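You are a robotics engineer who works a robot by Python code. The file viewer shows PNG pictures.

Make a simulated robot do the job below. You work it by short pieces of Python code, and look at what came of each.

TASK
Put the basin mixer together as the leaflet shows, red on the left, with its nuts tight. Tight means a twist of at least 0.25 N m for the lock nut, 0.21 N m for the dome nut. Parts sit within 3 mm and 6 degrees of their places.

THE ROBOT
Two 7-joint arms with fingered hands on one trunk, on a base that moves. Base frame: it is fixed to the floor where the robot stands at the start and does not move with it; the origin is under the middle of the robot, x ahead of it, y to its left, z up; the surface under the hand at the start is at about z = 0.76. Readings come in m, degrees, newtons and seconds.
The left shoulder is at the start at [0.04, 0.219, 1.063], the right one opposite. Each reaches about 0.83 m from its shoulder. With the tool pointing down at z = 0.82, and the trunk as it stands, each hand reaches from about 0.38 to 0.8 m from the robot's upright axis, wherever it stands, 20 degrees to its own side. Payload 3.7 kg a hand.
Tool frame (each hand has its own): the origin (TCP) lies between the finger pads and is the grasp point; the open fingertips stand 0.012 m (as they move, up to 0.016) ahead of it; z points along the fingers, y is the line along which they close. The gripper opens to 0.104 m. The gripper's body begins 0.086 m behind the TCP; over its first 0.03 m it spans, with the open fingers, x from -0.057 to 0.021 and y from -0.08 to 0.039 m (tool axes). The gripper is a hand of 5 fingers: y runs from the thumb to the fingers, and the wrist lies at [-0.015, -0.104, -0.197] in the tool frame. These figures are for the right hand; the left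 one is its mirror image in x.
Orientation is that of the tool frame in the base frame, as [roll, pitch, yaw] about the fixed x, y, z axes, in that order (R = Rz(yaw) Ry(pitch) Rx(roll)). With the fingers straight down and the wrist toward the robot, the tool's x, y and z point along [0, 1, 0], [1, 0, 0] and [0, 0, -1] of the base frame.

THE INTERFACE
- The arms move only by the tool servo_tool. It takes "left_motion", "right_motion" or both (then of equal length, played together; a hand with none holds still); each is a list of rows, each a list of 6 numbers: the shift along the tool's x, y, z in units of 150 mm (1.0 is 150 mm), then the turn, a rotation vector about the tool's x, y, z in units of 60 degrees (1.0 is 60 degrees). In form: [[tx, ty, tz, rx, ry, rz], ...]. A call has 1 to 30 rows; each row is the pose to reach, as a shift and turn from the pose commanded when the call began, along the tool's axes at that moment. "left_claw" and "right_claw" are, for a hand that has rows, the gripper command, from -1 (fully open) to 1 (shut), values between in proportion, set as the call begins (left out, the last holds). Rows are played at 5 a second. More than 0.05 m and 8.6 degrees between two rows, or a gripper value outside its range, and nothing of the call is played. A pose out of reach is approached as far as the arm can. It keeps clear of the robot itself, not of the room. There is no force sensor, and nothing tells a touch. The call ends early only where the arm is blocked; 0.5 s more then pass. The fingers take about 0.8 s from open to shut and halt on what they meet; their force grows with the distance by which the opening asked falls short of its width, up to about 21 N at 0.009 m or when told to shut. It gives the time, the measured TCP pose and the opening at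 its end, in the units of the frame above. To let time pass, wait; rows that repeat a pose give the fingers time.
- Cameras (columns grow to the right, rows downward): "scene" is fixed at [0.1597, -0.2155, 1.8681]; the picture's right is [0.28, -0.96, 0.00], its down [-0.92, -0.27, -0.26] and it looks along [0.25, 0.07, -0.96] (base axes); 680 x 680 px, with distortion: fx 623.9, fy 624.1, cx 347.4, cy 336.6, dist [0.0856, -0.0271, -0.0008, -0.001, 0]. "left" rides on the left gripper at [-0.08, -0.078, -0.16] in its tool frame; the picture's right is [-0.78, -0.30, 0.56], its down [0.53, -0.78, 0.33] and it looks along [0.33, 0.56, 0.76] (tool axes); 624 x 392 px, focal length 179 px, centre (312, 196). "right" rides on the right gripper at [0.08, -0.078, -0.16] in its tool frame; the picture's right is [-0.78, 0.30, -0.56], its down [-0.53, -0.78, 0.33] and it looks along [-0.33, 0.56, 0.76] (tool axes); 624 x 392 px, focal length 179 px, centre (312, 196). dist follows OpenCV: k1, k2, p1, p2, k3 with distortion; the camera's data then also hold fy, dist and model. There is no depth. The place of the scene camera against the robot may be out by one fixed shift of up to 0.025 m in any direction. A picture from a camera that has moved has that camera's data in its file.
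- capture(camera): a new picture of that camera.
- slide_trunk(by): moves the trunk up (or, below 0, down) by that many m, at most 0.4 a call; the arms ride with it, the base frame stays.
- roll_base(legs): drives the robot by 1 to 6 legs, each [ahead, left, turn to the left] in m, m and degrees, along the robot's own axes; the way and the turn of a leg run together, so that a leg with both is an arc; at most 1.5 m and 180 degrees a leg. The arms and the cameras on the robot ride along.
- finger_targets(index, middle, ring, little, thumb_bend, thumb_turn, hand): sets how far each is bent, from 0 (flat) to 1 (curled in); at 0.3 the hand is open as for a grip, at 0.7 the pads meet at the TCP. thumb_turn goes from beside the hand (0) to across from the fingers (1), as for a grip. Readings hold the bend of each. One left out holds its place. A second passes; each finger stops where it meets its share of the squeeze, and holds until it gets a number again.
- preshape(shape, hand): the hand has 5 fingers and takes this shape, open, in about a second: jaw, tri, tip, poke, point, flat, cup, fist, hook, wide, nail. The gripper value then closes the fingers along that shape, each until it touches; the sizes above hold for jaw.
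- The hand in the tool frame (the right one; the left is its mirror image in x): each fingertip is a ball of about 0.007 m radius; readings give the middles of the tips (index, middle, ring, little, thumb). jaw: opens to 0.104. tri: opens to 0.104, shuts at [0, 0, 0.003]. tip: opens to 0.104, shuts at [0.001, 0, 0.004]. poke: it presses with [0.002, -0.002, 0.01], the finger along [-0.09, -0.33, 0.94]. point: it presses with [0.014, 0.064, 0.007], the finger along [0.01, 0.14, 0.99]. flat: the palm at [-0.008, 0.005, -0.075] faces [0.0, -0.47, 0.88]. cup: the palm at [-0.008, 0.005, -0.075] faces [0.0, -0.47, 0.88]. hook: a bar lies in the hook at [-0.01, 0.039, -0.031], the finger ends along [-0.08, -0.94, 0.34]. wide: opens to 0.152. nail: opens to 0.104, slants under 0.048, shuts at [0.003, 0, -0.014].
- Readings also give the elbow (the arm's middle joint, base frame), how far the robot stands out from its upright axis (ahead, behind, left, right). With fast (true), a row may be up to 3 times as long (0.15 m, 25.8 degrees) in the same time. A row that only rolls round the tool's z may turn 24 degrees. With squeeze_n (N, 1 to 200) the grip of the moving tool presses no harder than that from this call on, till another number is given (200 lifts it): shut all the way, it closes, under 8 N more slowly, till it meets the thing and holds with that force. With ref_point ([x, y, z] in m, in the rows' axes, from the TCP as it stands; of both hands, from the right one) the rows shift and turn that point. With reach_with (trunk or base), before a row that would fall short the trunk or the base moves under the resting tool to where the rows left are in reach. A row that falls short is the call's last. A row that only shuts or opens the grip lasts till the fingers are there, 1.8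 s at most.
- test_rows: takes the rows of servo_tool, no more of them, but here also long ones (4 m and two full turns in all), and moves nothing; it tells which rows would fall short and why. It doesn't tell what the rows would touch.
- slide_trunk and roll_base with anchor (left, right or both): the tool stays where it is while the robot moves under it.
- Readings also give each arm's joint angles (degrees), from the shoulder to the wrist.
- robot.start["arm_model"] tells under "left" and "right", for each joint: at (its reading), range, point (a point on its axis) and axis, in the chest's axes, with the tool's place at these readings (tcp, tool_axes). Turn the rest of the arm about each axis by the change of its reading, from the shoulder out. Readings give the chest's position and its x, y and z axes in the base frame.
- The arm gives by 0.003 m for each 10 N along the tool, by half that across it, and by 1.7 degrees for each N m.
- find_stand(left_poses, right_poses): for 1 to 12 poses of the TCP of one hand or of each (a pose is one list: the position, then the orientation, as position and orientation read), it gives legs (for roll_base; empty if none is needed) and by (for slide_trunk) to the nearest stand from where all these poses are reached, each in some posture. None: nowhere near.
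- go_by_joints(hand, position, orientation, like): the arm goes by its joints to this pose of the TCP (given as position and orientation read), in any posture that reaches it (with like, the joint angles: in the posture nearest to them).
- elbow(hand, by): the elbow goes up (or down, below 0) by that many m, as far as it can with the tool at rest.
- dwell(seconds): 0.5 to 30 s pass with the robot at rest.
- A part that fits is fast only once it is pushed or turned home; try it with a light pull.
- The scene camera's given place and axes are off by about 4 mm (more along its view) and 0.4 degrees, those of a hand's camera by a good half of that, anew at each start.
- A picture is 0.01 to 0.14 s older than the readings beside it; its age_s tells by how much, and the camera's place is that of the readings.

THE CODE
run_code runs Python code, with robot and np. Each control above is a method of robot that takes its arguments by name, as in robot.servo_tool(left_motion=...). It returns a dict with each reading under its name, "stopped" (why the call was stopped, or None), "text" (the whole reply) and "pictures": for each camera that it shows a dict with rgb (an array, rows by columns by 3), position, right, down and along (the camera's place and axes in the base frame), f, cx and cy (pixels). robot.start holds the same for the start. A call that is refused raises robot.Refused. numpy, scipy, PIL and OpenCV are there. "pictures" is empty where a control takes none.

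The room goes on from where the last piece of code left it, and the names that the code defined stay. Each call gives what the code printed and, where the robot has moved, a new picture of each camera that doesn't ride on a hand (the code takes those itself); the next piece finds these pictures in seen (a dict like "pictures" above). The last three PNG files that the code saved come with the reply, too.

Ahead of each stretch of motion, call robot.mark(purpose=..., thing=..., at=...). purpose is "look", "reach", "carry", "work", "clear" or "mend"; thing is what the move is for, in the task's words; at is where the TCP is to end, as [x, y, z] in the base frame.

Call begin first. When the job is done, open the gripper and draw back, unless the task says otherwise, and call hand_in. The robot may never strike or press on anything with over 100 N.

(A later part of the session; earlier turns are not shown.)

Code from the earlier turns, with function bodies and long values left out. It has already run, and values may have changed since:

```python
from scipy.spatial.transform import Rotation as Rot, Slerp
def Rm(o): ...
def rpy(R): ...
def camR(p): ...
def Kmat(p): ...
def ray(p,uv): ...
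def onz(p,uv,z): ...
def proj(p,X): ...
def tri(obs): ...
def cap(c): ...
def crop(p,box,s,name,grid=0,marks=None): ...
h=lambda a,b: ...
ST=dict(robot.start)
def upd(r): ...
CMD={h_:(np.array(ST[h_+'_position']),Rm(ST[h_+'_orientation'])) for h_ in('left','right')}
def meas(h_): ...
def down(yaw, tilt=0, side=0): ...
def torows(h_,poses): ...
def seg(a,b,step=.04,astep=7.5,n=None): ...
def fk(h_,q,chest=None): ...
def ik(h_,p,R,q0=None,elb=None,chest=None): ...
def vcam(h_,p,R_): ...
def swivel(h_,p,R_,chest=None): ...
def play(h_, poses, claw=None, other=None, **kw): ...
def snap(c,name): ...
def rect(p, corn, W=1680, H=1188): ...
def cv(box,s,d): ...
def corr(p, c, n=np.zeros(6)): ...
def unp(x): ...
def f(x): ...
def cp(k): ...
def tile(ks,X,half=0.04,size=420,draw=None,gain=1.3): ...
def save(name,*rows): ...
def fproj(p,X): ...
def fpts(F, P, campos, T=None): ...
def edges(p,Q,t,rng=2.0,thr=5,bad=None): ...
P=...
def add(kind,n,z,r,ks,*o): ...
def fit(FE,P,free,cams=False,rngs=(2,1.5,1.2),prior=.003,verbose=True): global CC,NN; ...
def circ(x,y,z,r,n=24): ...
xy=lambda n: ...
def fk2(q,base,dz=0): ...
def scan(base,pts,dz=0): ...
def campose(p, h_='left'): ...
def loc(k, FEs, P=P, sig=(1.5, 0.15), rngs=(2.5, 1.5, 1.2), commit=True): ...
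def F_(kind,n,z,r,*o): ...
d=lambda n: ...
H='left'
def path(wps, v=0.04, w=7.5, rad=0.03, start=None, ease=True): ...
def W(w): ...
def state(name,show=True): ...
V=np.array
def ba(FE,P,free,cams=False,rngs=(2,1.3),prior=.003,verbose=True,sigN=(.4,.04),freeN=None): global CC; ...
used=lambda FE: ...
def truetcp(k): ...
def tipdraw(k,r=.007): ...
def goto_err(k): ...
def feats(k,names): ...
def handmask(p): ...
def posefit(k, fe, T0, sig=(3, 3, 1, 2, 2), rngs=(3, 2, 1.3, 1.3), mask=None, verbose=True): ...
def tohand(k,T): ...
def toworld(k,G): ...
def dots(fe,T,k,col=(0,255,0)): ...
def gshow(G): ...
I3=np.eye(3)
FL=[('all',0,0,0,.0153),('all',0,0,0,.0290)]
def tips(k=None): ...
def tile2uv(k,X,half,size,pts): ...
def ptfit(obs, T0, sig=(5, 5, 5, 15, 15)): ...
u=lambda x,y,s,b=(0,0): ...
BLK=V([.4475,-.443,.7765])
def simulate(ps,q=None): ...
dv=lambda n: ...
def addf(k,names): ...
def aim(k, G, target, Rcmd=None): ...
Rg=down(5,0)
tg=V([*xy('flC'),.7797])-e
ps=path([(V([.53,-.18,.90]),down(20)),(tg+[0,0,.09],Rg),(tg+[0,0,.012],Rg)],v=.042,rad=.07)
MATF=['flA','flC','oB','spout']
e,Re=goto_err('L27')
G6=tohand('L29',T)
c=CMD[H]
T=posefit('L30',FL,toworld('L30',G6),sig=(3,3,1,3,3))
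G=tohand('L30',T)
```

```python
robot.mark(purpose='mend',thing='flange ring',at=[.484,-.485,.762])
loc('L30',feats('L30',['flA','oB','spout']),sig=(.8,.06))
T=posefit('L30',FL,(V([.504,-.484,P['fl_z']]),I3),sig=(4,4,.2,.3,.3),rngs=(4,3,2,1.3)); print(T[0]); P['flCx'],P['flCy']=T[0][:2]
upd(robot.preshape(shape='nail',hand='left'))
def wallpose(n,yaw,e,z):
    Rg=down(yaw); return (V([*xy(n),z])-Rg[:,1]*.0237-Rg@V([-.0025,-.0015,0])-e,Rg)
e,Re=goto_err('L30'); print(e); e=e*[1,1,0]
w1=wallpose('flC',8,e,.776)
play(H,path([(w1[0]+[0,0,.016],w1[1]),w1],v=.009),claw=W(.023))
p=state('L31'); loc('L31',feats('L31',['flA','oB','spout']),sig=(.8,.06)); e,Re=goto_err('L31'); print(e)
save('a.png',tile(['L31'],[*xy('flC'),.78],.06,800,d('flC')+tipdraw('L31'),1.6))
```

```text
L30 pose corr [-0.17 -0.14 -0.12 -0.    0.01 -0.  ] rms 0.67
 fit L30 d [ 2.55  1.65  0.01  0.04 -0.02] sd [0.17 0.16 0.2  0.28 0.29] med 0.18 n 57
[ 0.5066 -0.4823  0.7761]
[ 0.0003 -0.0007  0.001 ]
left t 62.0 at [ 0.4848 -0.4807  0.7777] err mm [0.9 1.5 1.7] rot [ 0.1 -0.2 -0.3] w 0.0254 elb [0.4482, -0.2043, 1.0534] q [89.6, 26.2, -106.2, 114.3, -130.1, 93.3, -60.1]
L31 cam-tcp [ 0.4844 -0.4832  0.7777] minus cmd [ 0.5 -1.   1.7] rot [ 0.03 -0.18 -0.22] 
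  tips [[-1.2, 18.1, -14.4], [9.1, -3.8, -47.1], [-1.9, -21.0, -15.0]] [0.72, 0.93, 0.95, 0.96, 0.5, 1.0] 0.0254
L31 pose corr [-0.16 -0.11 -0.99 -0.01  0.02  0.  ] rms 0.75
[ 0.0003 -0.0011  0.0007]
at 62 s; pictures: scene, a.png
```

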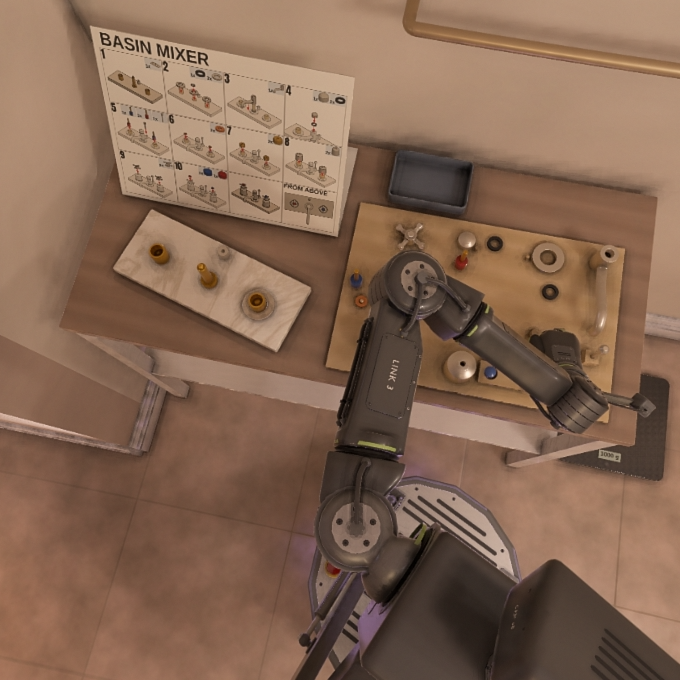

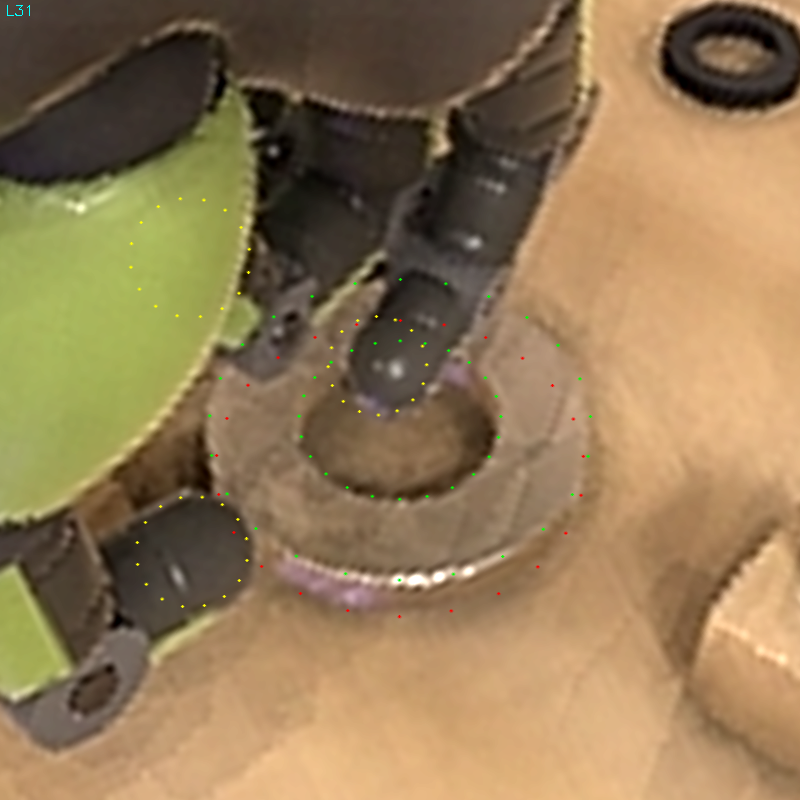

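```python
w=wallpose('flC',8,e,.7608)
play(H,path([w],v=.008)); state('L32')
play(H,[CMD[H]],claw=1,squeeze_n=8); state('L33')
robot.mark(purpose='carry',thing='flange ring',at=[.43,-.434,.775])
c=CMD[H]; play(H,[(c[0]+[0,0,z],c[1]) for z in(.005,.012,.020,.028,.036)])
p=state('L34'); loc('L34',feats('L34',['flA','oB','spout']),sig=(.8,.06))
G0=(V([-.006,.018,-.006]),Rot.from_rotvec(np.radians([14,5,0])).as_matrix()@np.diag([1,-1,-1.])); gshow(G0)
T=posefit('L34',FL,toworld('L34',G0),sig=(3,3,3,6,6),rngs=(4,3,2,1.3)); G=tohand('L34',T); gshow(G); print(T[0])
save('a.png',tile(['L33','L34'],T[0]+[-.015,0,0],.06,800,dots(FL,T,'L34'),1.6))
```

```text
left t 63.2 at [ 0.483  -0.4818  0.7639] err mm [-0.9  0.1  3.8] rot [-0.1 -0.   0.1] w 0.0241 elb [0.4484, -0.2086, 1.0459] q [88.1, 25.9, -107.3, 113.5, -131.7, 92.5, -59.1]
L32 cam-tcp [ 0.4838 -0.4821  0.7622] minus cmd [-0.1 -0.3  2.1] rot [ 0.01 -0.21  0.15] 
  tips [[-3.1, 18.1, -14.5], [9.1, -3.8, -47.1], [-1.3, -19.5, -15.7]] [0.72, 0.93, 0.95, 0.96, 0.5, 1.0] 0.0241
left t 64.7 at [ 0.4847 -0.4821  0.7624] err mm [ 0.8 -0.2  2.3] rot [-0.   0.2  0.2] w 0.0074 elb [0.449, -0.2075, 1.0442] q [87.9, 26.0, -107.2, 113.3, -131.6, 92.4, -59.2]
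L33 cam-tcp [ 0.4843 -0.4819  0.7614] minus cmd [0.4 0.  1.3] rot [-0.01  0.14  0.36] 
  tips [[-3.1, 9.6, -13.1], [8.7, -3.6, -52.1], [-3.0, -14.1, -14.9]] [0.74, 0.96, 0.98, 0.99, 0.5, 1.0] 0.0074
left t 66.2 at [ 0.4838 -0.4815  0.7981] err mm [-0.1  0.4  2. ] rot [-0.   0.3  0.2] w 0.0069 elb [0.4505, -0.206, 1.0654] q [91.6, 26.8, -104.3, 115.1, -127.0, 94.7, -61.0]
L34 cam-tcp [ 0.4857 -0.4827  0.7977] minus cmd [ 1.8 -0.8  1.6] rot [0.06 0.33 0.31] 
  tips [[-3.1, 9.6, -13.1], [8.6, -3.2, -59.0], [-2.0, -12.6, -15.1]] [0.74, 1.0, 1.0, 1.0, 0.5, 1.0] 0.0069
L34 pose corr [-1.02 -0.3  -0.57 -0.01  0.02 -0.  ] rms 0.71
  in hand mm [-6. 18. -6.] axis [-4.94 13.84]
 fit L34 d [ 2.05  2.63  0.06 -3.27  0.41] sd [0.55 0.63 1.06 0.97 1.07] med 0.29 n 42
  in hand mm [-3.69 20.41 -6.07] axis [-1.88 14.69]
[ 0.5054 -0.4837  0.8031]
at 66 s; pictures: scene, a.png
```

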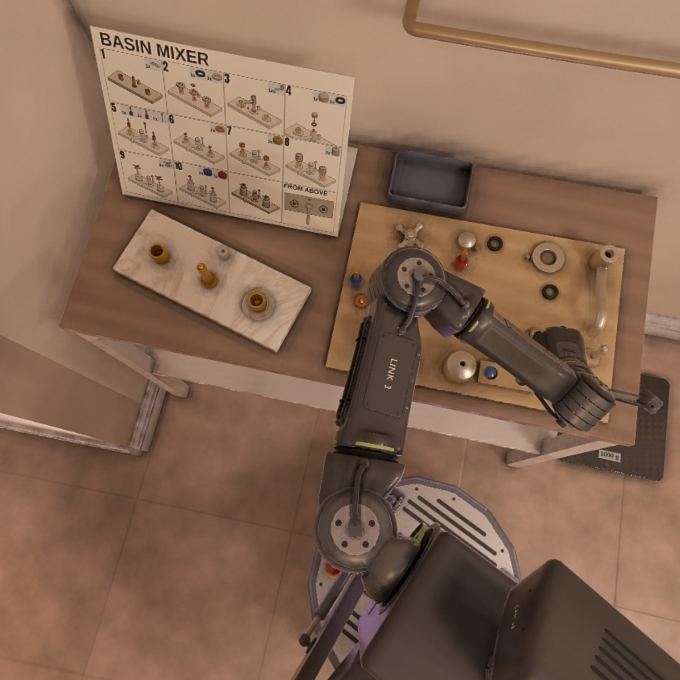

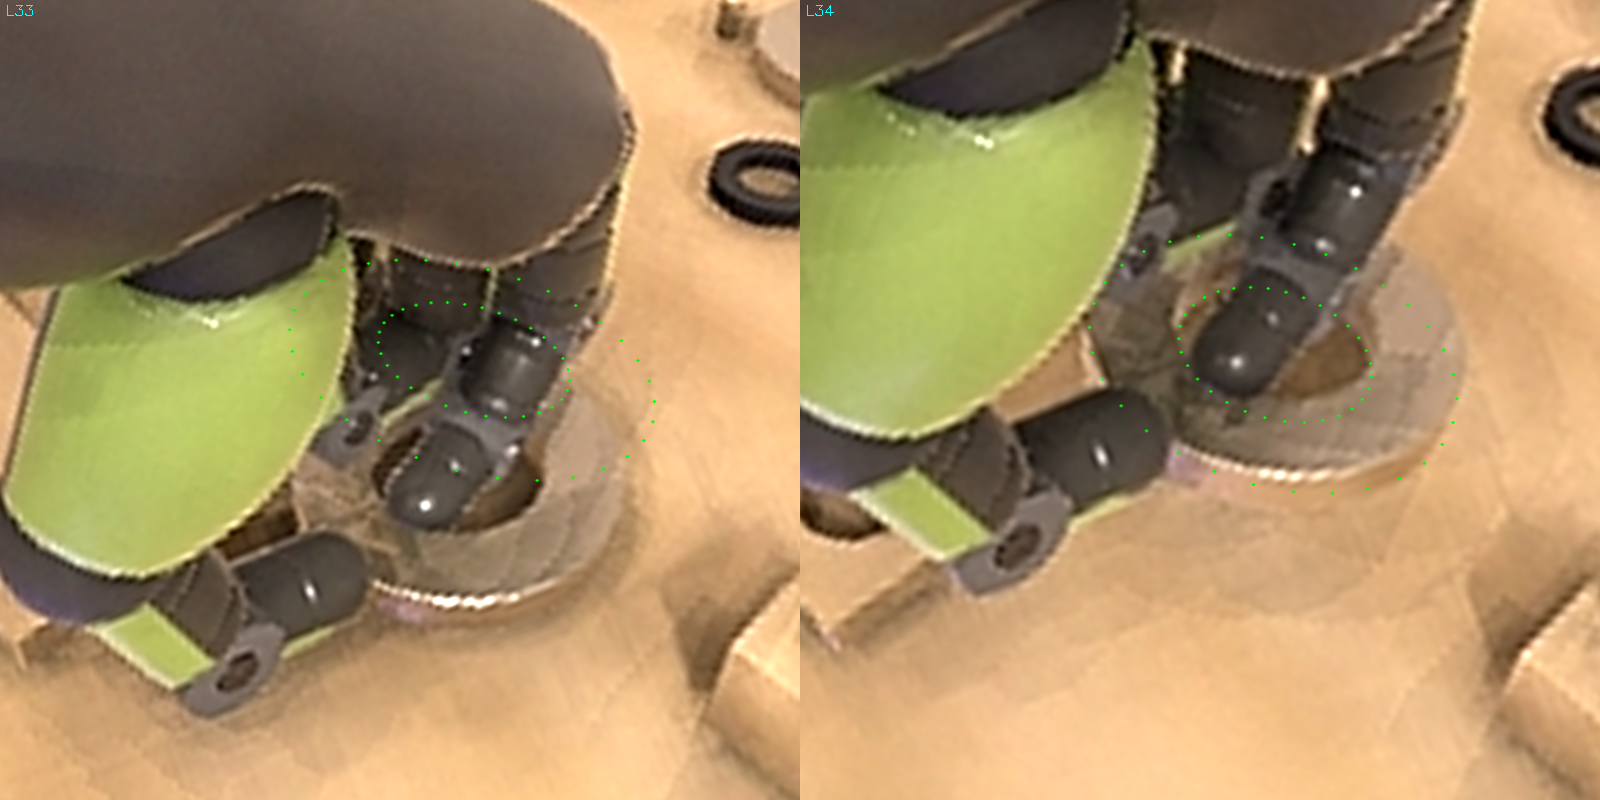

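```python
G=(V([-.0035,.0200,-.0100]),G[1])
Rb=down(3,4); e=V([.0005,-.0012,.001])
tg=BLK+[0,0,.0075]-Rb@G[0]-e
c=CMD[H]
ps=path([(V([tg[0],tg[1],.797]),Rb),(tg+[0,0,.008],Rb)],v=.018,rad=.012)+[(tg+[0,0,z],Rb) for z in(.003,-.0005)]
play(H,ps); state('L35')
robot.mark(purpose='clear',thing='flange ring',at=list(CMD[H][0]+[0,0,.04]))
c=CMD[H]; play(H,[c],claw=W(.021),squeeze_n=200)
robot.mark(purpose='reach',thing='flange ring',at=[.663,-.44,.762])
w1=wallpose('flA',-5,V([.001,-.0005,0]),.776)
ps=path([(c[0]+[0,0,.045],c[1]),(w1[0]+[0,0,.04],w1[1]),w1],v=.03,rad=.03); simulate(ps)
play(H,ps,claw=W(.024))
p=state('L36'); loc('L36',feats('L36',['flA','oB','spout']),sig=(.8,.06)); e,Re=goto_err('L36'); print(e)
save('a.png',tile(['L36'],[*xy('flA'),.78],.06,800,d('flA')+tipdraw('L36'),1.6))
```

```text
left t 69.1 at [ 0.4269 -0.4394  0.7728] err mm [-0.7 -0.1  1.7] rot [ 0.  -0.2  0.3] w 0.0077 elb [0.4481, -0.1862, 1.0461] q [88.6, 29.9, -111.4, 131.5, -138.3, 100.3, -51.5]
L35 cam-tcp [ 0.4268 -0.4398  0.772 ] minus cmd [-0.8 -0.5  0.9] rot [ 0.04 -0.08  0.34] 
  tips [[-4.0, 9.0, -14.2], [8.6, -3.2, -59.0], [-2.9, -14.4, -14.2]] [0.75, 1.0, 1.0, 1.0, 0.5, 1.0] 0.0077
left t 70.4 at [ 0.4256 -0.4382  0.7717] err mm [-2.   1.1  0.6] rot [ 0.  -0.1  0.3] w 0.0216 elb [0.4484, -0.1841, 1.0467] q [88.5, 29.9, -111.4, 131.5, -138.3, 100.2, -51.5]
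sim: rows 12 margin 11.6 elbow ymax -0.136 end q [  90.   35. -107.   85. -126.   62. -100.] [ 0.4431 -0.1579  1.0563]
left t 74.0 at [ 0.6637 -0.437   0.7762] err mm [0.9 1.  0.2] rot [0.  0.2 0.1] w 0.0241 elb [0.4439, -0.156, 1.058] q [90.3, 35.3, -107.0, 85.4, -126.5, 61.4, -100.1]
L36 cam-tcp [ 0.6636 -0.4379  0.7758] minus cmd [ 0.8  0.  -0.2] rot [-0.03  0.16  0.1 ] 
  tips [[-1.5, 20.3, -13.7], [9.2, -4.1, -47.6], [-2.2, -19.7, -15.3]] [0.71, 0.93, 0.95, 0.96, 0.5, 1.0] 0.0241
L36 pose corr [ 0.37 -0.42 -0.18 -0.   -0.   -0.01] rms 0.86
[ 0.0012 -0.0004 -0.0003]
at 74 s; pictures: scene, a.png
```

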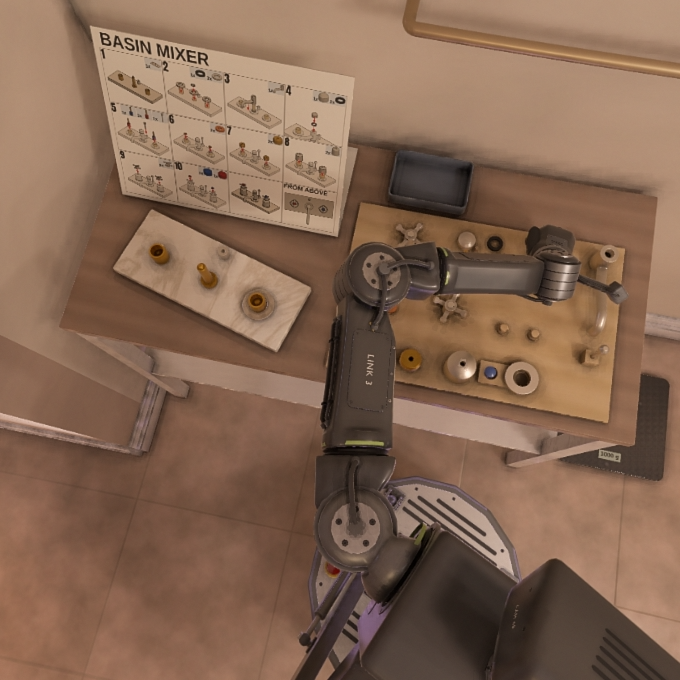

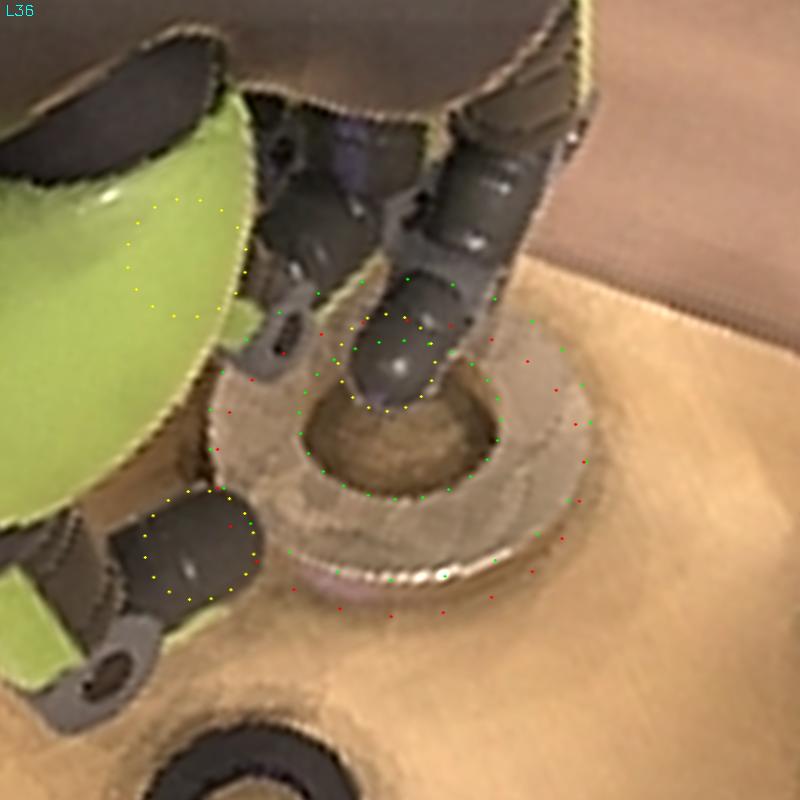

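```python
s_=snap('scene','S36'); Tb=posefit('S36',FL,(BLK+[0,0,.0078],I3),sig=(4,4,.3,.3,.3)); print(Tb[0])
w=wallpose('flA',-5,e+[.001,0,0],.7603)
play(H,path([w],v=.008)); state('L37')
play(H,[CMD[H]],claw=1,squeeze_n=8); state('L38')
robot.mark(purpose='carry',thing='flange ring',at=[.427,-.439,.779])
c=CMD[H]; play(H,[(c[0]+[0,0,z],c[1]) for z in(.005,.012,.020,.030,.040)])
p=state('L39'); loc('L39',feats('L39',['oB','spout']),sig=(.8,.06))
G0=(V([-.0035,.020,-.010]),Rot.from_rotvec(np.radians([8,2,0])).as_matrix()@np.diag([1,-1,-1.]))
T=posefit('L39',FL,toworld('L39',G0),sig=(2,2,2,5,5),rngs=(2,2,1.3)); G=tohand('L39',T); gshow(G); print(T[0])
save('a.png',tile(['L39'],T[0]+[-.015,0,0],.06,800,dots(FL,T,'L39'),1.6))
```

```text
fit S36 d [-0.57  0.16 -0.01  0.    0.03] sd [0.17 0.16 0.3  0.29 0.29] med 0.12 n 64
[ 0.4469 -0.4428  0.7843]
left t 75.2 at [ 0.6622 -0.4388  0.7651] err mm [ 0.6 -0.7  4.5] rot [-0.1  0.   0.1] w 0.024 elb [0.4435, -0.1607, 1.0525] q [88.9, 34.9, -107.4, 85.1, -128.1, 60.5, -98.8]
L37 cam-tcp [ 0.6624 -0.4389  0.7632] minus cmd [ 0.9 -0.8  2.6] rot [-0.13 -0.01  0.11] 
  tips [[-1.8, 18.9, -13.6], [9.2, -4.1, -47.6], [-2.2, -19.7, -15.3]] [0.71, 0.93, 0.95, 0.96, 0.5, 1.0] 0.024
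left t 76.7 at [ 0.6603 -0.4375  0.7615] err mm [-1.3  0.6  0.9] rot [-0.1  0.2 -0. ] w 0.0083 elb [0.4427, -0.1618, 1.053] q [88.8, 34.9, -107.5, 85.0, -128.0, 60.5, -98.9]
L38 cam-tcp [ 0.6617 -0.4378  0.7618] minus cmd [0.1 0.3 1.1] rot [-0.    0.14  0.09] 
  tips [[-2.4, 9.8, -14.5], [8.2, -4.6, -52.0], [-3.7, -14.3, -15.0]] [0.74, 0.96, 0.98, 0.99, 0.5, 1.0] 0.0083
left t 78.2 at [ 0.6628 -0.4377  0.8032] err mm [1.2 0.4 2.6] rot [0.  0.1 0. ] w 0.0 elb [0.4397, -0.1532, 1.0713] q [92.8, 36.0, -105.8, 87.0, -124.2, 63.8, -101.7]
L39 cam-tcp [ 0.6622 -0.4376  0.8013] minus cmd [0.7 0.5 0.6] rot [-0.05  0.13  0.15] 
  tips [[-3.8, 5.0, -13.6], [7.8, -3.1, -47.2], [-1.1, -8.1, -14.5]] [0.76, 0.93, 0.95, 0.96, 0.5, 1.0] 0.0
L39 pose corr [ 0.32 -1.13  0.45 -0.   -0.   -0.01] rms 0.8
 fit L39 d [-1.75 -0.17  1.05  0.89 -4.3 ] sd [0.79 0.63 1.19 1.18 1.19] med 0.38 n 35
  in hand mm [ -3.82  18.27 -11.05] axis [-3.24  3.79]
[ 0.6805 -0.4441  0.8127]
at 78 s; pictures: scene, a.png
```

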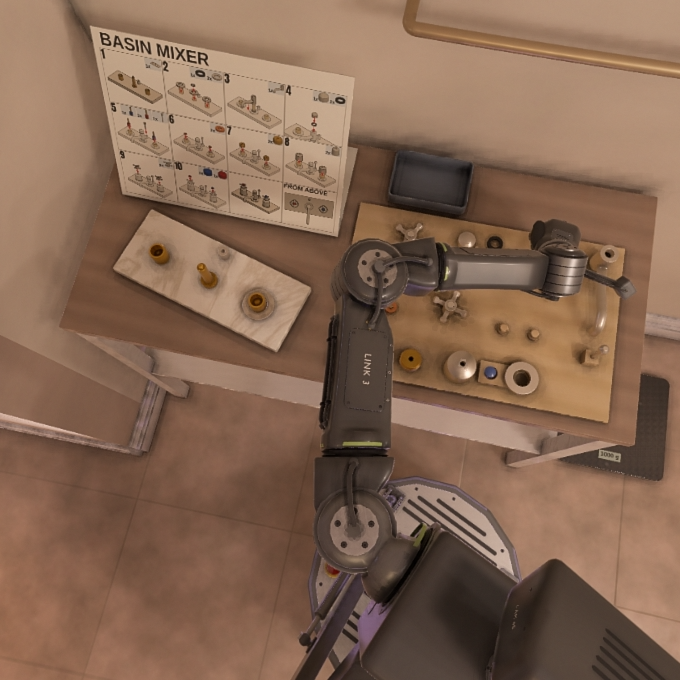

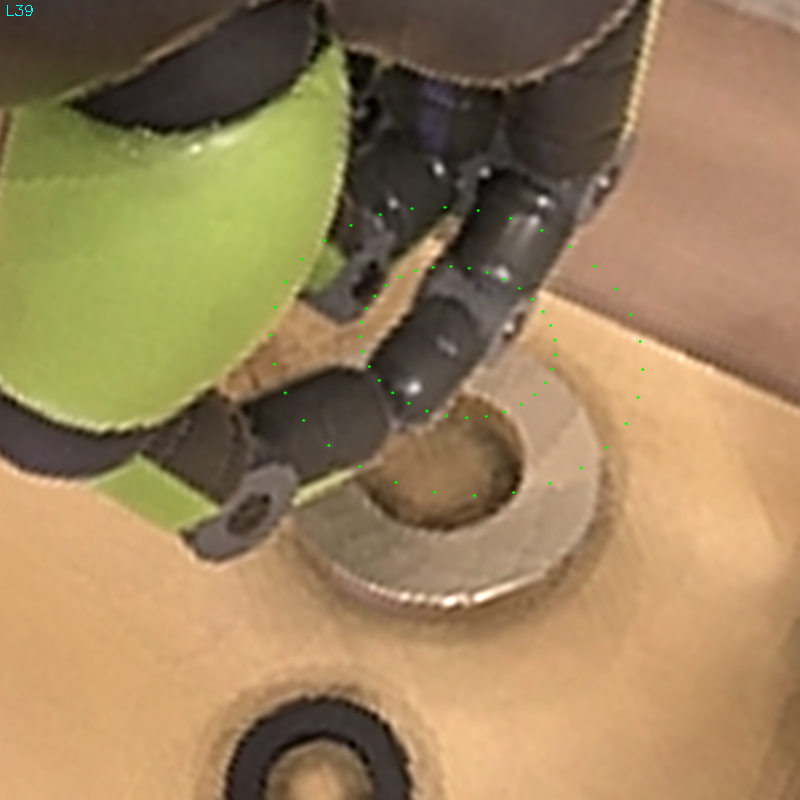

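```python
robot.mark(purpose='mend',thing='flange ring',at=[.663,-.44,.76])
T=posefit('L39',FL,(V([*xy('flA'),P['fl_z']]),I3),sig=(4,4,.2,.3,.3),rngs=(4,3,2,1.3)); print(T[0],xy('flA')); P['flAx'],P['flAy']=T[0][:2]
e=V([.001,-.0005,0]); w=wallpose('flA',-5,e,.7585)
play(H,path([(w[0]+[0,0,.02],w[1]),w],v=.01),claw=W(.023),squeeze_n=200); state('L40')
play(H,[CMD[H]],claw=1,squeeze_n=7); state('L41'); loc('L41',feats('L41',['oB','spout']),sig=(.8,.06)); print(truetcp('L41')[0])
T=posefit('L41',FL,(V([*xy('flA'),P['fl_z']]),I3),sig=(2,2,.5,2,2)); gshow(tohand('L41',T))
save('a.png',tile(['L33','L38','L41'][1:],V([*xy('flA'),.775])+[-.015,0,0],.05,800,None,1.6))
```

```text
fit L39 d [-4.73  1.59  0.02  0.04 -0.07] sd [0.18 0.15 0.2  0.29 0.28] med 0.2 n 52
[ 0.681  -0.4413  0.7761] (0.6856830417986045, -0.4429128160385196)
left t 79.8 at [ 0.6584 -0.4375  0.7643] err mm [ 0.3 -1.1  5.8] rot [-0.2 -0.3  0.1] w 0.023 elb [0.4416, -0.156, 1.0533] q [88.7, 35.4, -107.1, 86.2, -129.0, 60.9, -98.1]
L40 cam-tcp [ 0.6577 -0.4382  0.764 ] minus cmd [-0.4 -1.9  5.5] rot [-0.16 -0.25 -0.  ] 
  tips [[-1.4, 17.9, -13.8], [8.6, -3.5, -46.9], [-2.1, -19.0, -15.8]] [0.72, 0.93, 0.95, 0.96, 0.5, 1.0] 0.023
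left t 81.3 at [ 0.6581 -0.436   0.7606] err mm [0.  0.4 2.1] rot [0.  0.1 0. ] w 0.0087 elb [0.4441, -0.1562, 1.0483] q [88.5, 35.4, -107.2, 86.1, -128.7, 60.9, -98.4]
L41 cam-tcp [ 0.6584 -0.4369  0.7602] minus cmd [ 0.4 -0.5  1.7] rot [-0.    0.13  0.16] 
  tips [[-3.9, 9.8, -13.7], [7.7, -3.6, -52.8], [-2.4, -13.4, -14.8]] [0.74, 0.97, 0.99, 1.0, 0.5, 1.0] 0.0087
L41 pose corr [ 0.07 -0.59  0.04  0.    0.   -0.01] rms 1.02
[ 0.6585 -0.4375  0.7602]
 fit L41 d [-1.44 -0.64 -0.02  1.61  0.54] sd [0.36 0.25 0.46 1.02 0.79] med 0.38 n 50
  in hand mm [ -2.7   21.29 -15.86] axis [-1.57  0.54]
at 81 s; pictures: scene, a.png
```

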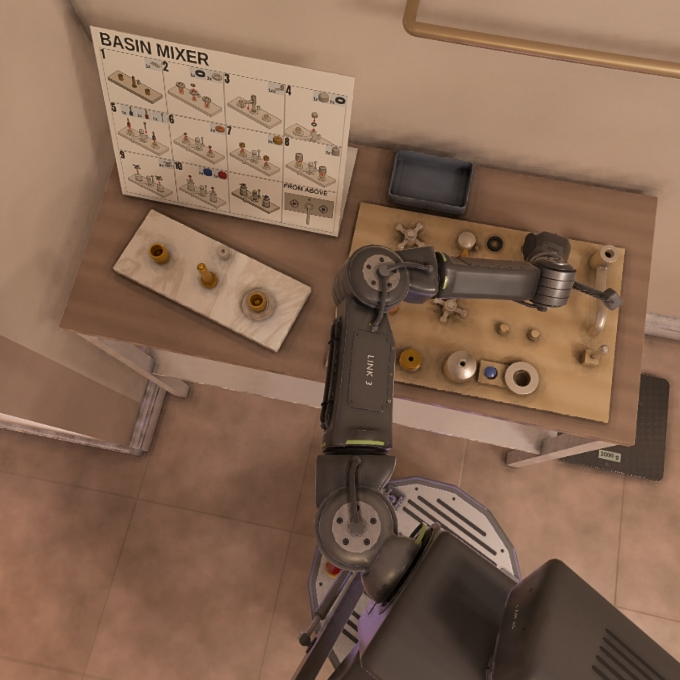

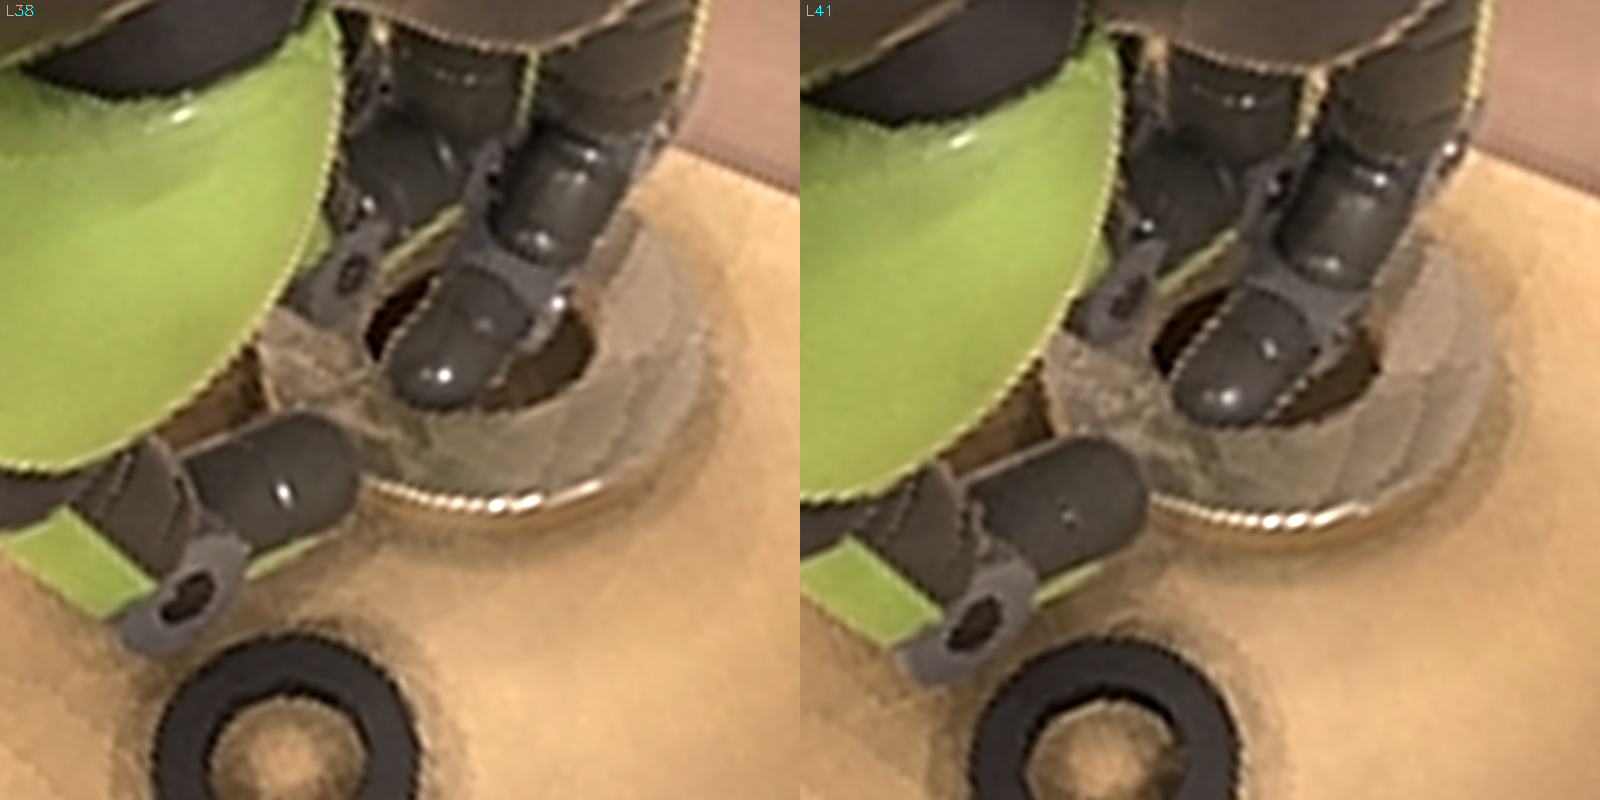

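```python
robot.mark(purpose='carry',thing='flange ring',at=[.427,-.439,.779])
c=CMD[H]; play(H,[(c[0]+[0,0,z],c[1]) for z in(.003,.007,.013,.020,.028,.036)])
p=state('L42'); loc('L42',feats('L42',['oB','spout']),sig=(.8,.06))
T=posefit('L42',FL,toworld('L42',G0),sig=(2,2,2,5,5),rngs=(2,2,1.3)); G=tohand('L42',T); gshow(G); print(T[0])
save('a.png',tile(['L42'],T[0]+[-.015,0,0],.06,800,dots(FL,T,'L42'),1.6))
```

```text
left t 82.9 at [ 0.6561 -0.437   0.797 ] err mm [-2.  -0.6  2.5] rot [0.1 0.2 0. ] w 0.0082 elb [0.4418, -0.1497, 1.0665] q [92.1, 36.6, -105.8, 88.1, -125.3, 63.9, -100.8]
L42 cam-tcp [ 0.658  -0.4363  0.7969] minus cmd [-0.   0.1  2.4] rot [-0.02  0.11  0.17] 
  tips [[-3.5, 10.2, -12.7], [8.0, -2.8, -57.9], [-3.1, -13.5, -16.2]] [0.74, 1.0, 1.0, 1.0, 0.5, 1.0] 0.0082
L42 pose corr [ 0.14 -0.4  -0.82  0.    0.   -0.01] rms 0.87
 fit L42 d [ 0.31 -0.01  0.23 -5.25  1.99] sd [0.64 0.44 0.94 0.94 1.07] med 0.48 n 40
  in hand mm [ -3.48  20.31 -10.23] axis [3.34 9.49]
[ 0.6782 -0.4419  0.8063]
at 83 s; pictures: scene, a.png
```

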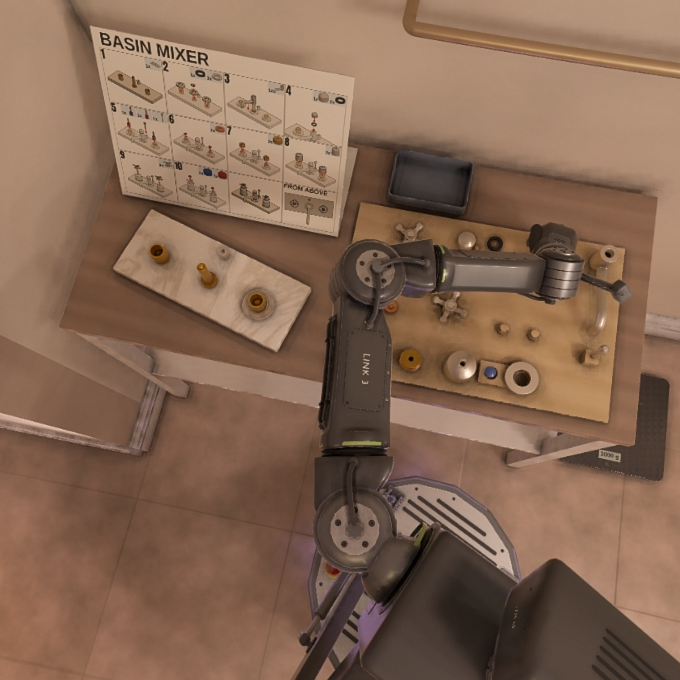

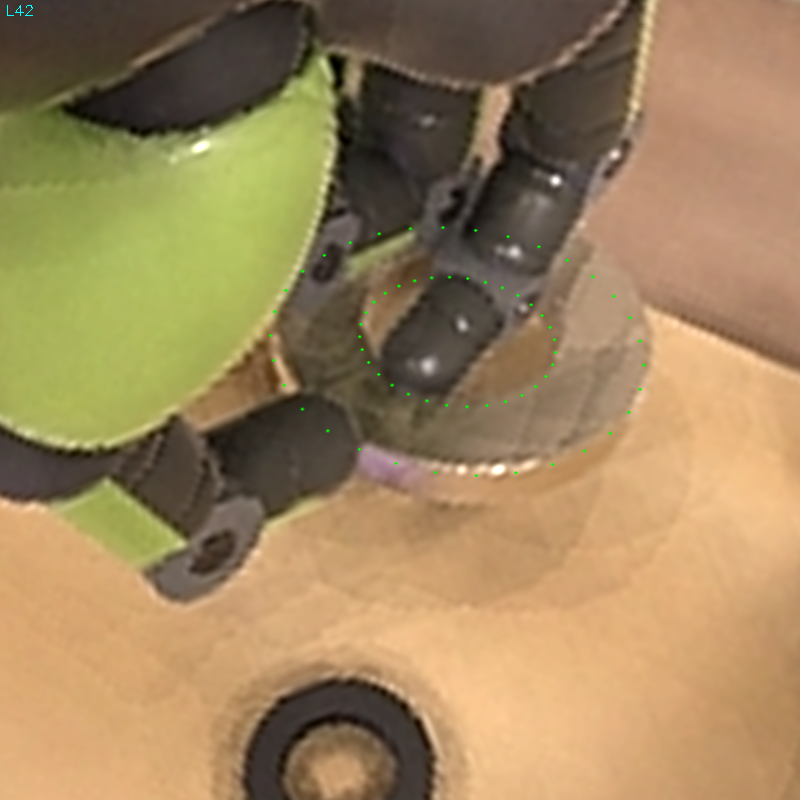

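```python
G=(V([-.0035,.0203,-.0102]),G[1])
Rb=down(3,4); e=V([.0005,-.0012,.001])
tg=BLK+[0,0,.0152]-Rb@G[0]-e
c=CMD[H]
ps=path([(c[0]+[-.03,0,.014],c[1]),(V([tg[0],tg[1],.81]),Rb),(tg+[0,0,.008],Rb)],v=.024,rad=.02)+[(tg+[0,0,z],Rb) for z in(.003,-.0005)]
play(H,ps); state('L43')
robot.mark(purpose='clear',thing='flange ring',at=[.447,-.443,.825])
c=CMD[H]; play(H,[c],claw=W(.021),squeeze_n=200)
play(H,path([(c[0]+[0,0,.016],c[1]),(V([.447,-.442,.825]),down(12,0))],v=.016,rad=.008))
robot.mark(purpose='reach',thing='flange ring',at=[.447,-.443,.791])
upd(robot.preshape(shape='tri',hand='left'))
p=state('L44'); loc('L44',feats('L44',['oB','spout']),sig=(.8,.06))
T=posefit('L44',FL,(BLK+[0,0,.0152],I3),sig=(4,4,1,1,1),rngs=(4,3,2,1.3)); print(T[0],np.degrees(T[1][:2,2]))
save('a.png',tile(['L44'],T[0],.06,800,dots(FL,T,'L44'),1.6))
```

```text
left t 86.2 at [ 0.4271 -0.4386  0.7806] err mm [-0.2  0.7  2. ] rot [ 0. -0.  0.] w 0.0086 elb [0.4484, -0.1829, 1.0536] q [88.9, 30.4, -110.4, 132.0, -137.7, 100.5, -52.3]
L43 cam-tcp [ 0.4287 -0.4403  0.779 ] minus cmd [ 1.4 -1.   0.4] rot [-0.03  0.03 -0.04] 
  tips [[-4.4, 10.6, -13.6], [8.0, -2.8, -57.9], [-2.8, -14.1, -14.3]] [0.75, 1.0, 1.0, 1.0, 0.5, 1.0] 0.0086
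left t 87.5 at [ 0.4271 -0.4384  0.7809] err mm [-0.2  0.9  2.3] rot [ 0. -0.  0.] w 0.0202 elb [0.4484, -0.1829, 1.0536] q [88.9, 30.4, -110.4, 132.0, -137.7, 100.5, -52.3]
left t 89.1 at [ 0.4468 -0.4426  0.8273] err mm [-0.2 -0.6  2.3] rot [-0.1 -0.   0.2] w 0.0201 elb [0.444, -0.182, 1.0937] q [96.6, 30.5, -105.0, 127.0, -121.5, 100.6, -51.5]
L44 cam-tcp [ 0.4479 -0.4442  0.8259] minus cmd [ 0.9 -2.2  0.9] rot [-0.11 -0.09  0.26] 
  tips [[-8.6, 56.5, 3.9], [9.1, 53.3, 5.2], [-1.6, -57.8, 2.5]] [0.32, 0.34, 0.95, 0.96, 0.33, 0.97] 0.0961
L44 pose corr [-0.15  0.11 -0.59  0.    0.01  0.  ] rms 0.72
 fit L44 d [ 0.92  0.53 -0.4  -0.42  0.31] sd [0.24 0.37 0.73 0.65 0.69] med 0.15 n 60
[ 0.4484 -0.4425  0.7913] [0.3074 0.4203]
at 90 s; pictures: scene, a.png
```

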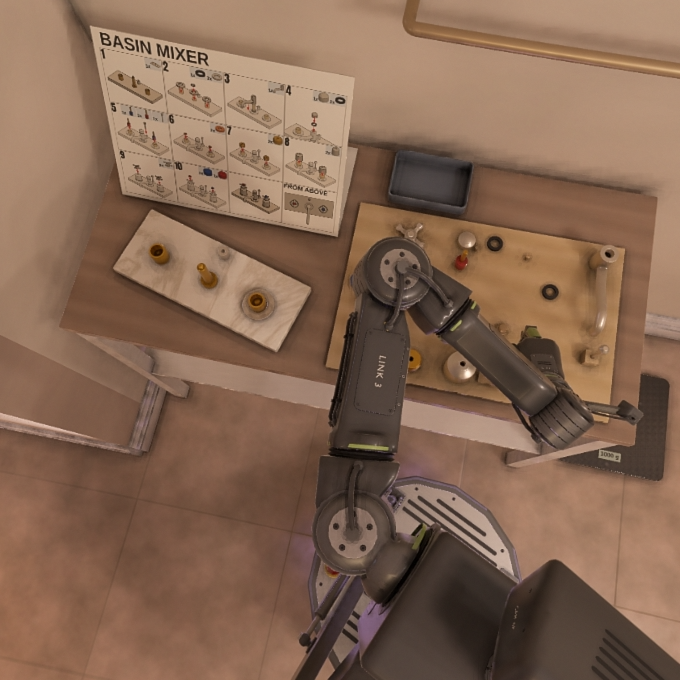

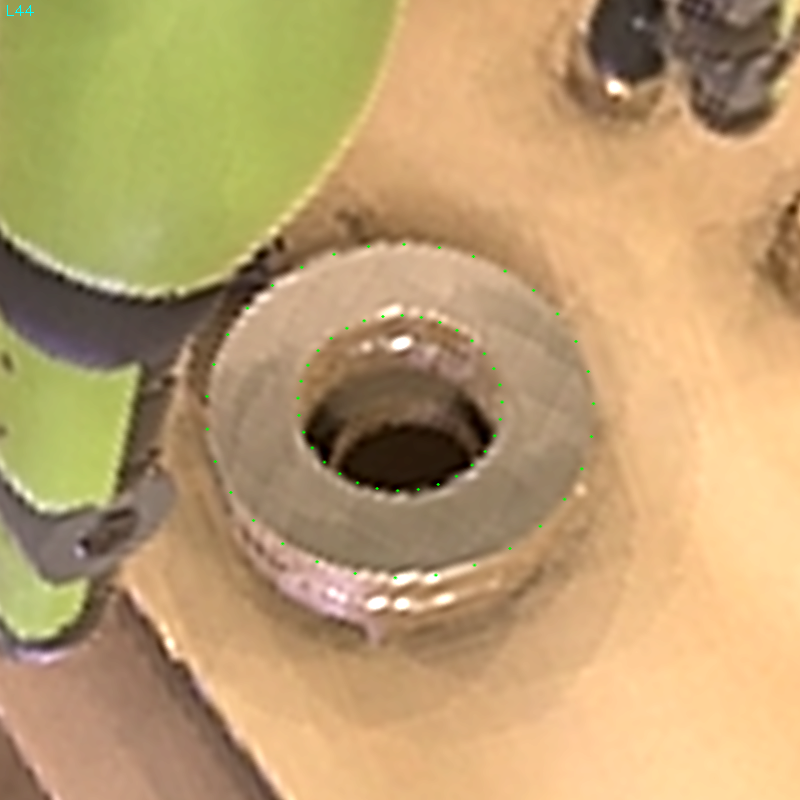

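```python
def pickflange(Tb,k,n,lift=.022):
    e,Re=goto_err(k); Rg=down(12,-1); tg=Tb[0]+[0,0,.0003]-e*[1,1,0]
    play(H,path([(tg+[0,0,.02],Re.T@Rg),(tg,Re.T@Rg)],v=.016,w=6),claw=W(.072))
    play(H,[CMD[H]],claw=1,squeeze_n=10)
    state(n+'a'); loc(n+'a',feats(n,['oB','spout']),sig=(.8,.06))
    T=posefit(n+'a',FL,Tb,sig=(3,3,.4,.5,.5)); G6=tohand(n+'a',T); gshow(G6)
    c=CMD[H]; play(H,[(c[0]+[0,0,z],c[1]) for z in(.004,.012,lift)])
    state(n); T=posefit(n,FL,toworld(n,G6),sig=(2,2,.6,2,2)); G=tohand(n,T); gshow(G); return G
G=pickflange((V([.4484,-.4425,.7917]),I3),'L44','L45')
ok=abs(ST['left_grip_width']-.05)<.004 and G[0][2]<.003
save('a.png',tile(['L45'],toworld('L45',G)[0],.06,700,dots(FL,toworld('L45',G),'L45'),1.6)); print(ok)
```

```text
left t 91.4 at [ 0.4482 -0.4388  0.7944] err mm [0.5 1.6 2.4] rot [-0.2 -0.2  0.2] w 0.0698 elb [0.4471, -0.1809, 1.0757] q [92.9, 30.9, -108.1, 125.7, -126.3, 97.6, -51.3]
left t 93.1 at [ 0.4484 -0.4388  0.7942] err mm [0.7 1.6 2.2] rot [-0.2 -0.2  0.2] w 0.05 elb [0.4471, -0.1809, 1.0757] q [92.9, 30.9, -108.1, 125.7, -126.3, 97.6, -51.3]
L45a cam-tcp [ 0.4492 -0.4415  0.792 ] minus cmd [ 1.5 -1.1  0. ] rot [-0.12 -0.27 -0.02] 
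  tips [[-8.8, 32.3, 4.7], [8.9, 30.7, 4.5], [0.0, -34.4, 3.4]] [0.51, 0.52, 0.99, 1.0, 0.51, 1.0] 0.05
L45a pose corr [-0.18  0.24 -0.01  0.    0.    0.01] rms 0.8
 fit L45a d [ 0.39 -0.09 -0.19 -0.29  0.15] sd [0.19 0.22 0.36 0.41 0.43] med 0.26 n 57
  in hand mm [-1.24 -0.47  0.51] axis [ 0.21 -0.62]
left t 94.1 at [ 0.449  -0.4402  0.8168] err mm [1.3 0.2 2.8] rot [-0.1 -0.2 -0.1] w 0.0496 elb [0.4485, -0.1787, 1.0843] q [95.4, 31.3, -105.7, 126.5, -122.8, 99.0, -52.6]
L45 cam-tcp [ 0.4491 -0.4415  0.8167] minus cmd [ 1.4 -1.1  2.7] rot [-0.15 -0.18  0.09] 
  tips [[-8.8, 32.3, 4.7], [8.9, 30.7, 4.5], [0.6, -34.8, 3.4]] [0.51, 0.51, 1.0, 1.0, 0.51, 1.0] 0.0496
 fit L45 d [-0.09  0.39  0.1  -0.65  2.03] sd [0.24 0.29 0.52 0.75 0.83] med 0.3 n 55
  in hand mm [-0.84 -0.47  0.41] axis [0.43 1.5 ]
True
at 94 s; pictures: scene, a.png
```

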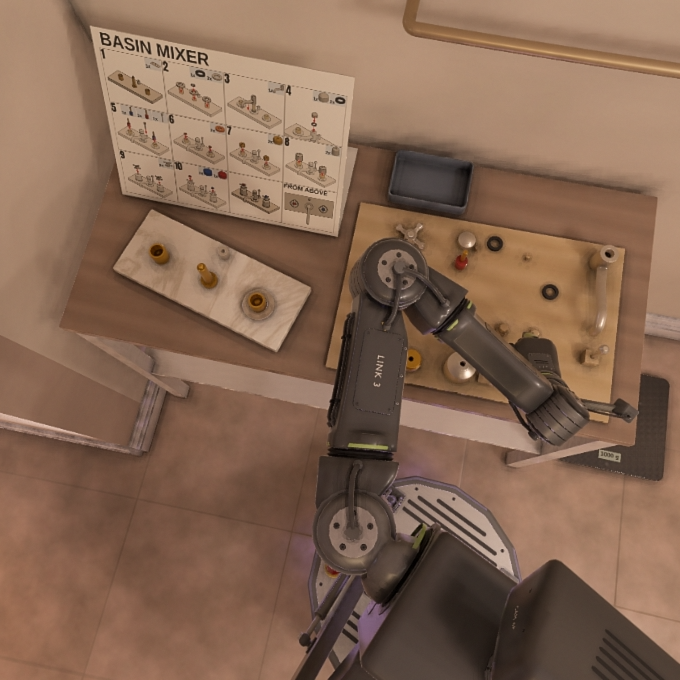

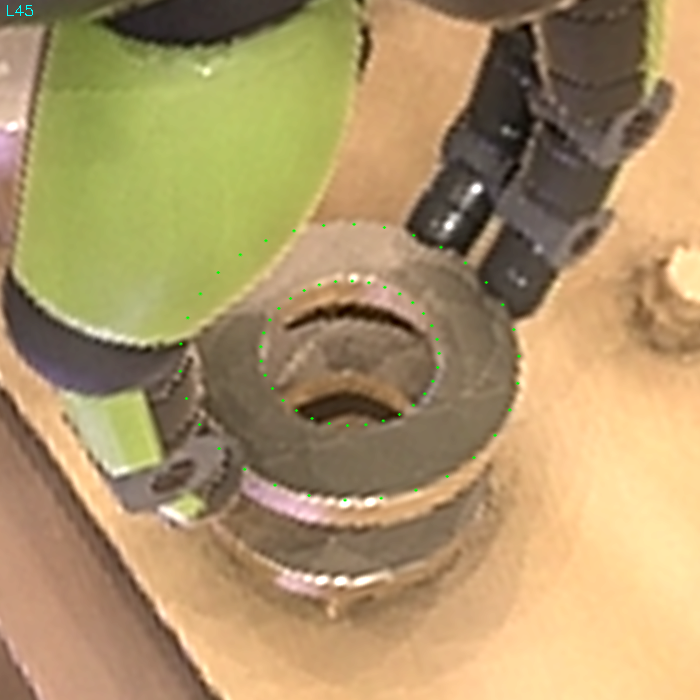

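```python
G=(G[0],G6[1] if False else tohand('L45a',(V([0,0,0.]),I3))[1])
Rv=down(50,-1); e=V([.0005,-.001,-.0012]); tg=V([*xy('vL'),P['v_z']+.013])-Rv@G[0]-e
robot.mark(purpose='carry',thing='flange ring',at=[*xy('vL'),.792])
c=CMD[H]
ps=path([(c[0]+[.02,0,.075],down(12,-1)),(V([.53,-.2,.905]),down(22,-1)),(V([*xy('vL'),.915]),Rv),(tg,Rv)],v=.044,rad=.05); simulate(ps)
play(H,ps)
p=state('L46'); loc('L46',feats('L46',['stud','guide','vR']),sig=(.8,.06))
T=posefit('L46',FL,toworld('L46',G),sig=(1,1,.3,1,1)); G=tohand('L46',T); gshow(G); print('off',(T[0]-[*xy('vL'),P['v_z']])*1000)
Tv=posefit('L46',[('far',0,0,0,.0135)],(V([*xy('vL'),P['v_z']]),I3),sig=(2,2,.01,.01,.01),rngs=(2,1.3)); print('off to rim',(T[0]-Tv[0])*1000)
save('a.png',tile(['L46'],T[0],.04,800,dots(FL,T,'L46')+[(circ(*xy('vL'),P['v_z'],.0135),(0,0,255))],1.8)); crop(p,(200,0,624,392),3,'b.png')
```

```text
sim: rows 21 margin 12.7 elbow ymax 0.091 end q [ 113.  116. -106.   82. -123.   65. -139.] [0.1279 0.0897 1.0113]
left t 98.9 at [0.4836 0.2491 0.8245] err mm [-0.4  3.7 -1.8] rot [-0.3 -0.   0.1] w 0.0487 elb [0.1268, 0.0912, 1.0064] q [115.1, 116.0, -106.9, 80.9, -123.7, 65.4, -140.0]
L46 cam-tcp [0.4831 0.2482 0.823 ] minus cmd [-0.9  2.8 -3.3] rot [-0.34 -0.11  0.19] 
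  tips [[-9.8, 31.1, 4.2], [8.9, 30.7, 4.5], [0.6, -33.8, 3.2]] [0.51, 0.52, 1.0, 1.0, 0.52, 1.0] 0.0487
L46 pose corr [ 0.23 -0.19  0.02 -0.01 -0.   -0.01] rms 1.16
 fit L46 d [ 0.83 -0.25 -0.08  0.38  0.67] sd [0.12 0.2  0.28 0.53 0.72] med 0.27 n 58
  in hand mm [-1.64 -0.13  0.49] axis [-0.8  -0.69]
off [-0.3704  3.3574 10.8578]
 fit L46 d [ 0.23 -0.64 -0.    0.   -0.  ] sd [0.2  0.21 0.01 0.01 0.01] med 0.11 n 16
off to rim [-0.6022  3.9993 10.8578]
at 99 s; pictures: scene, a.png, b.png
```

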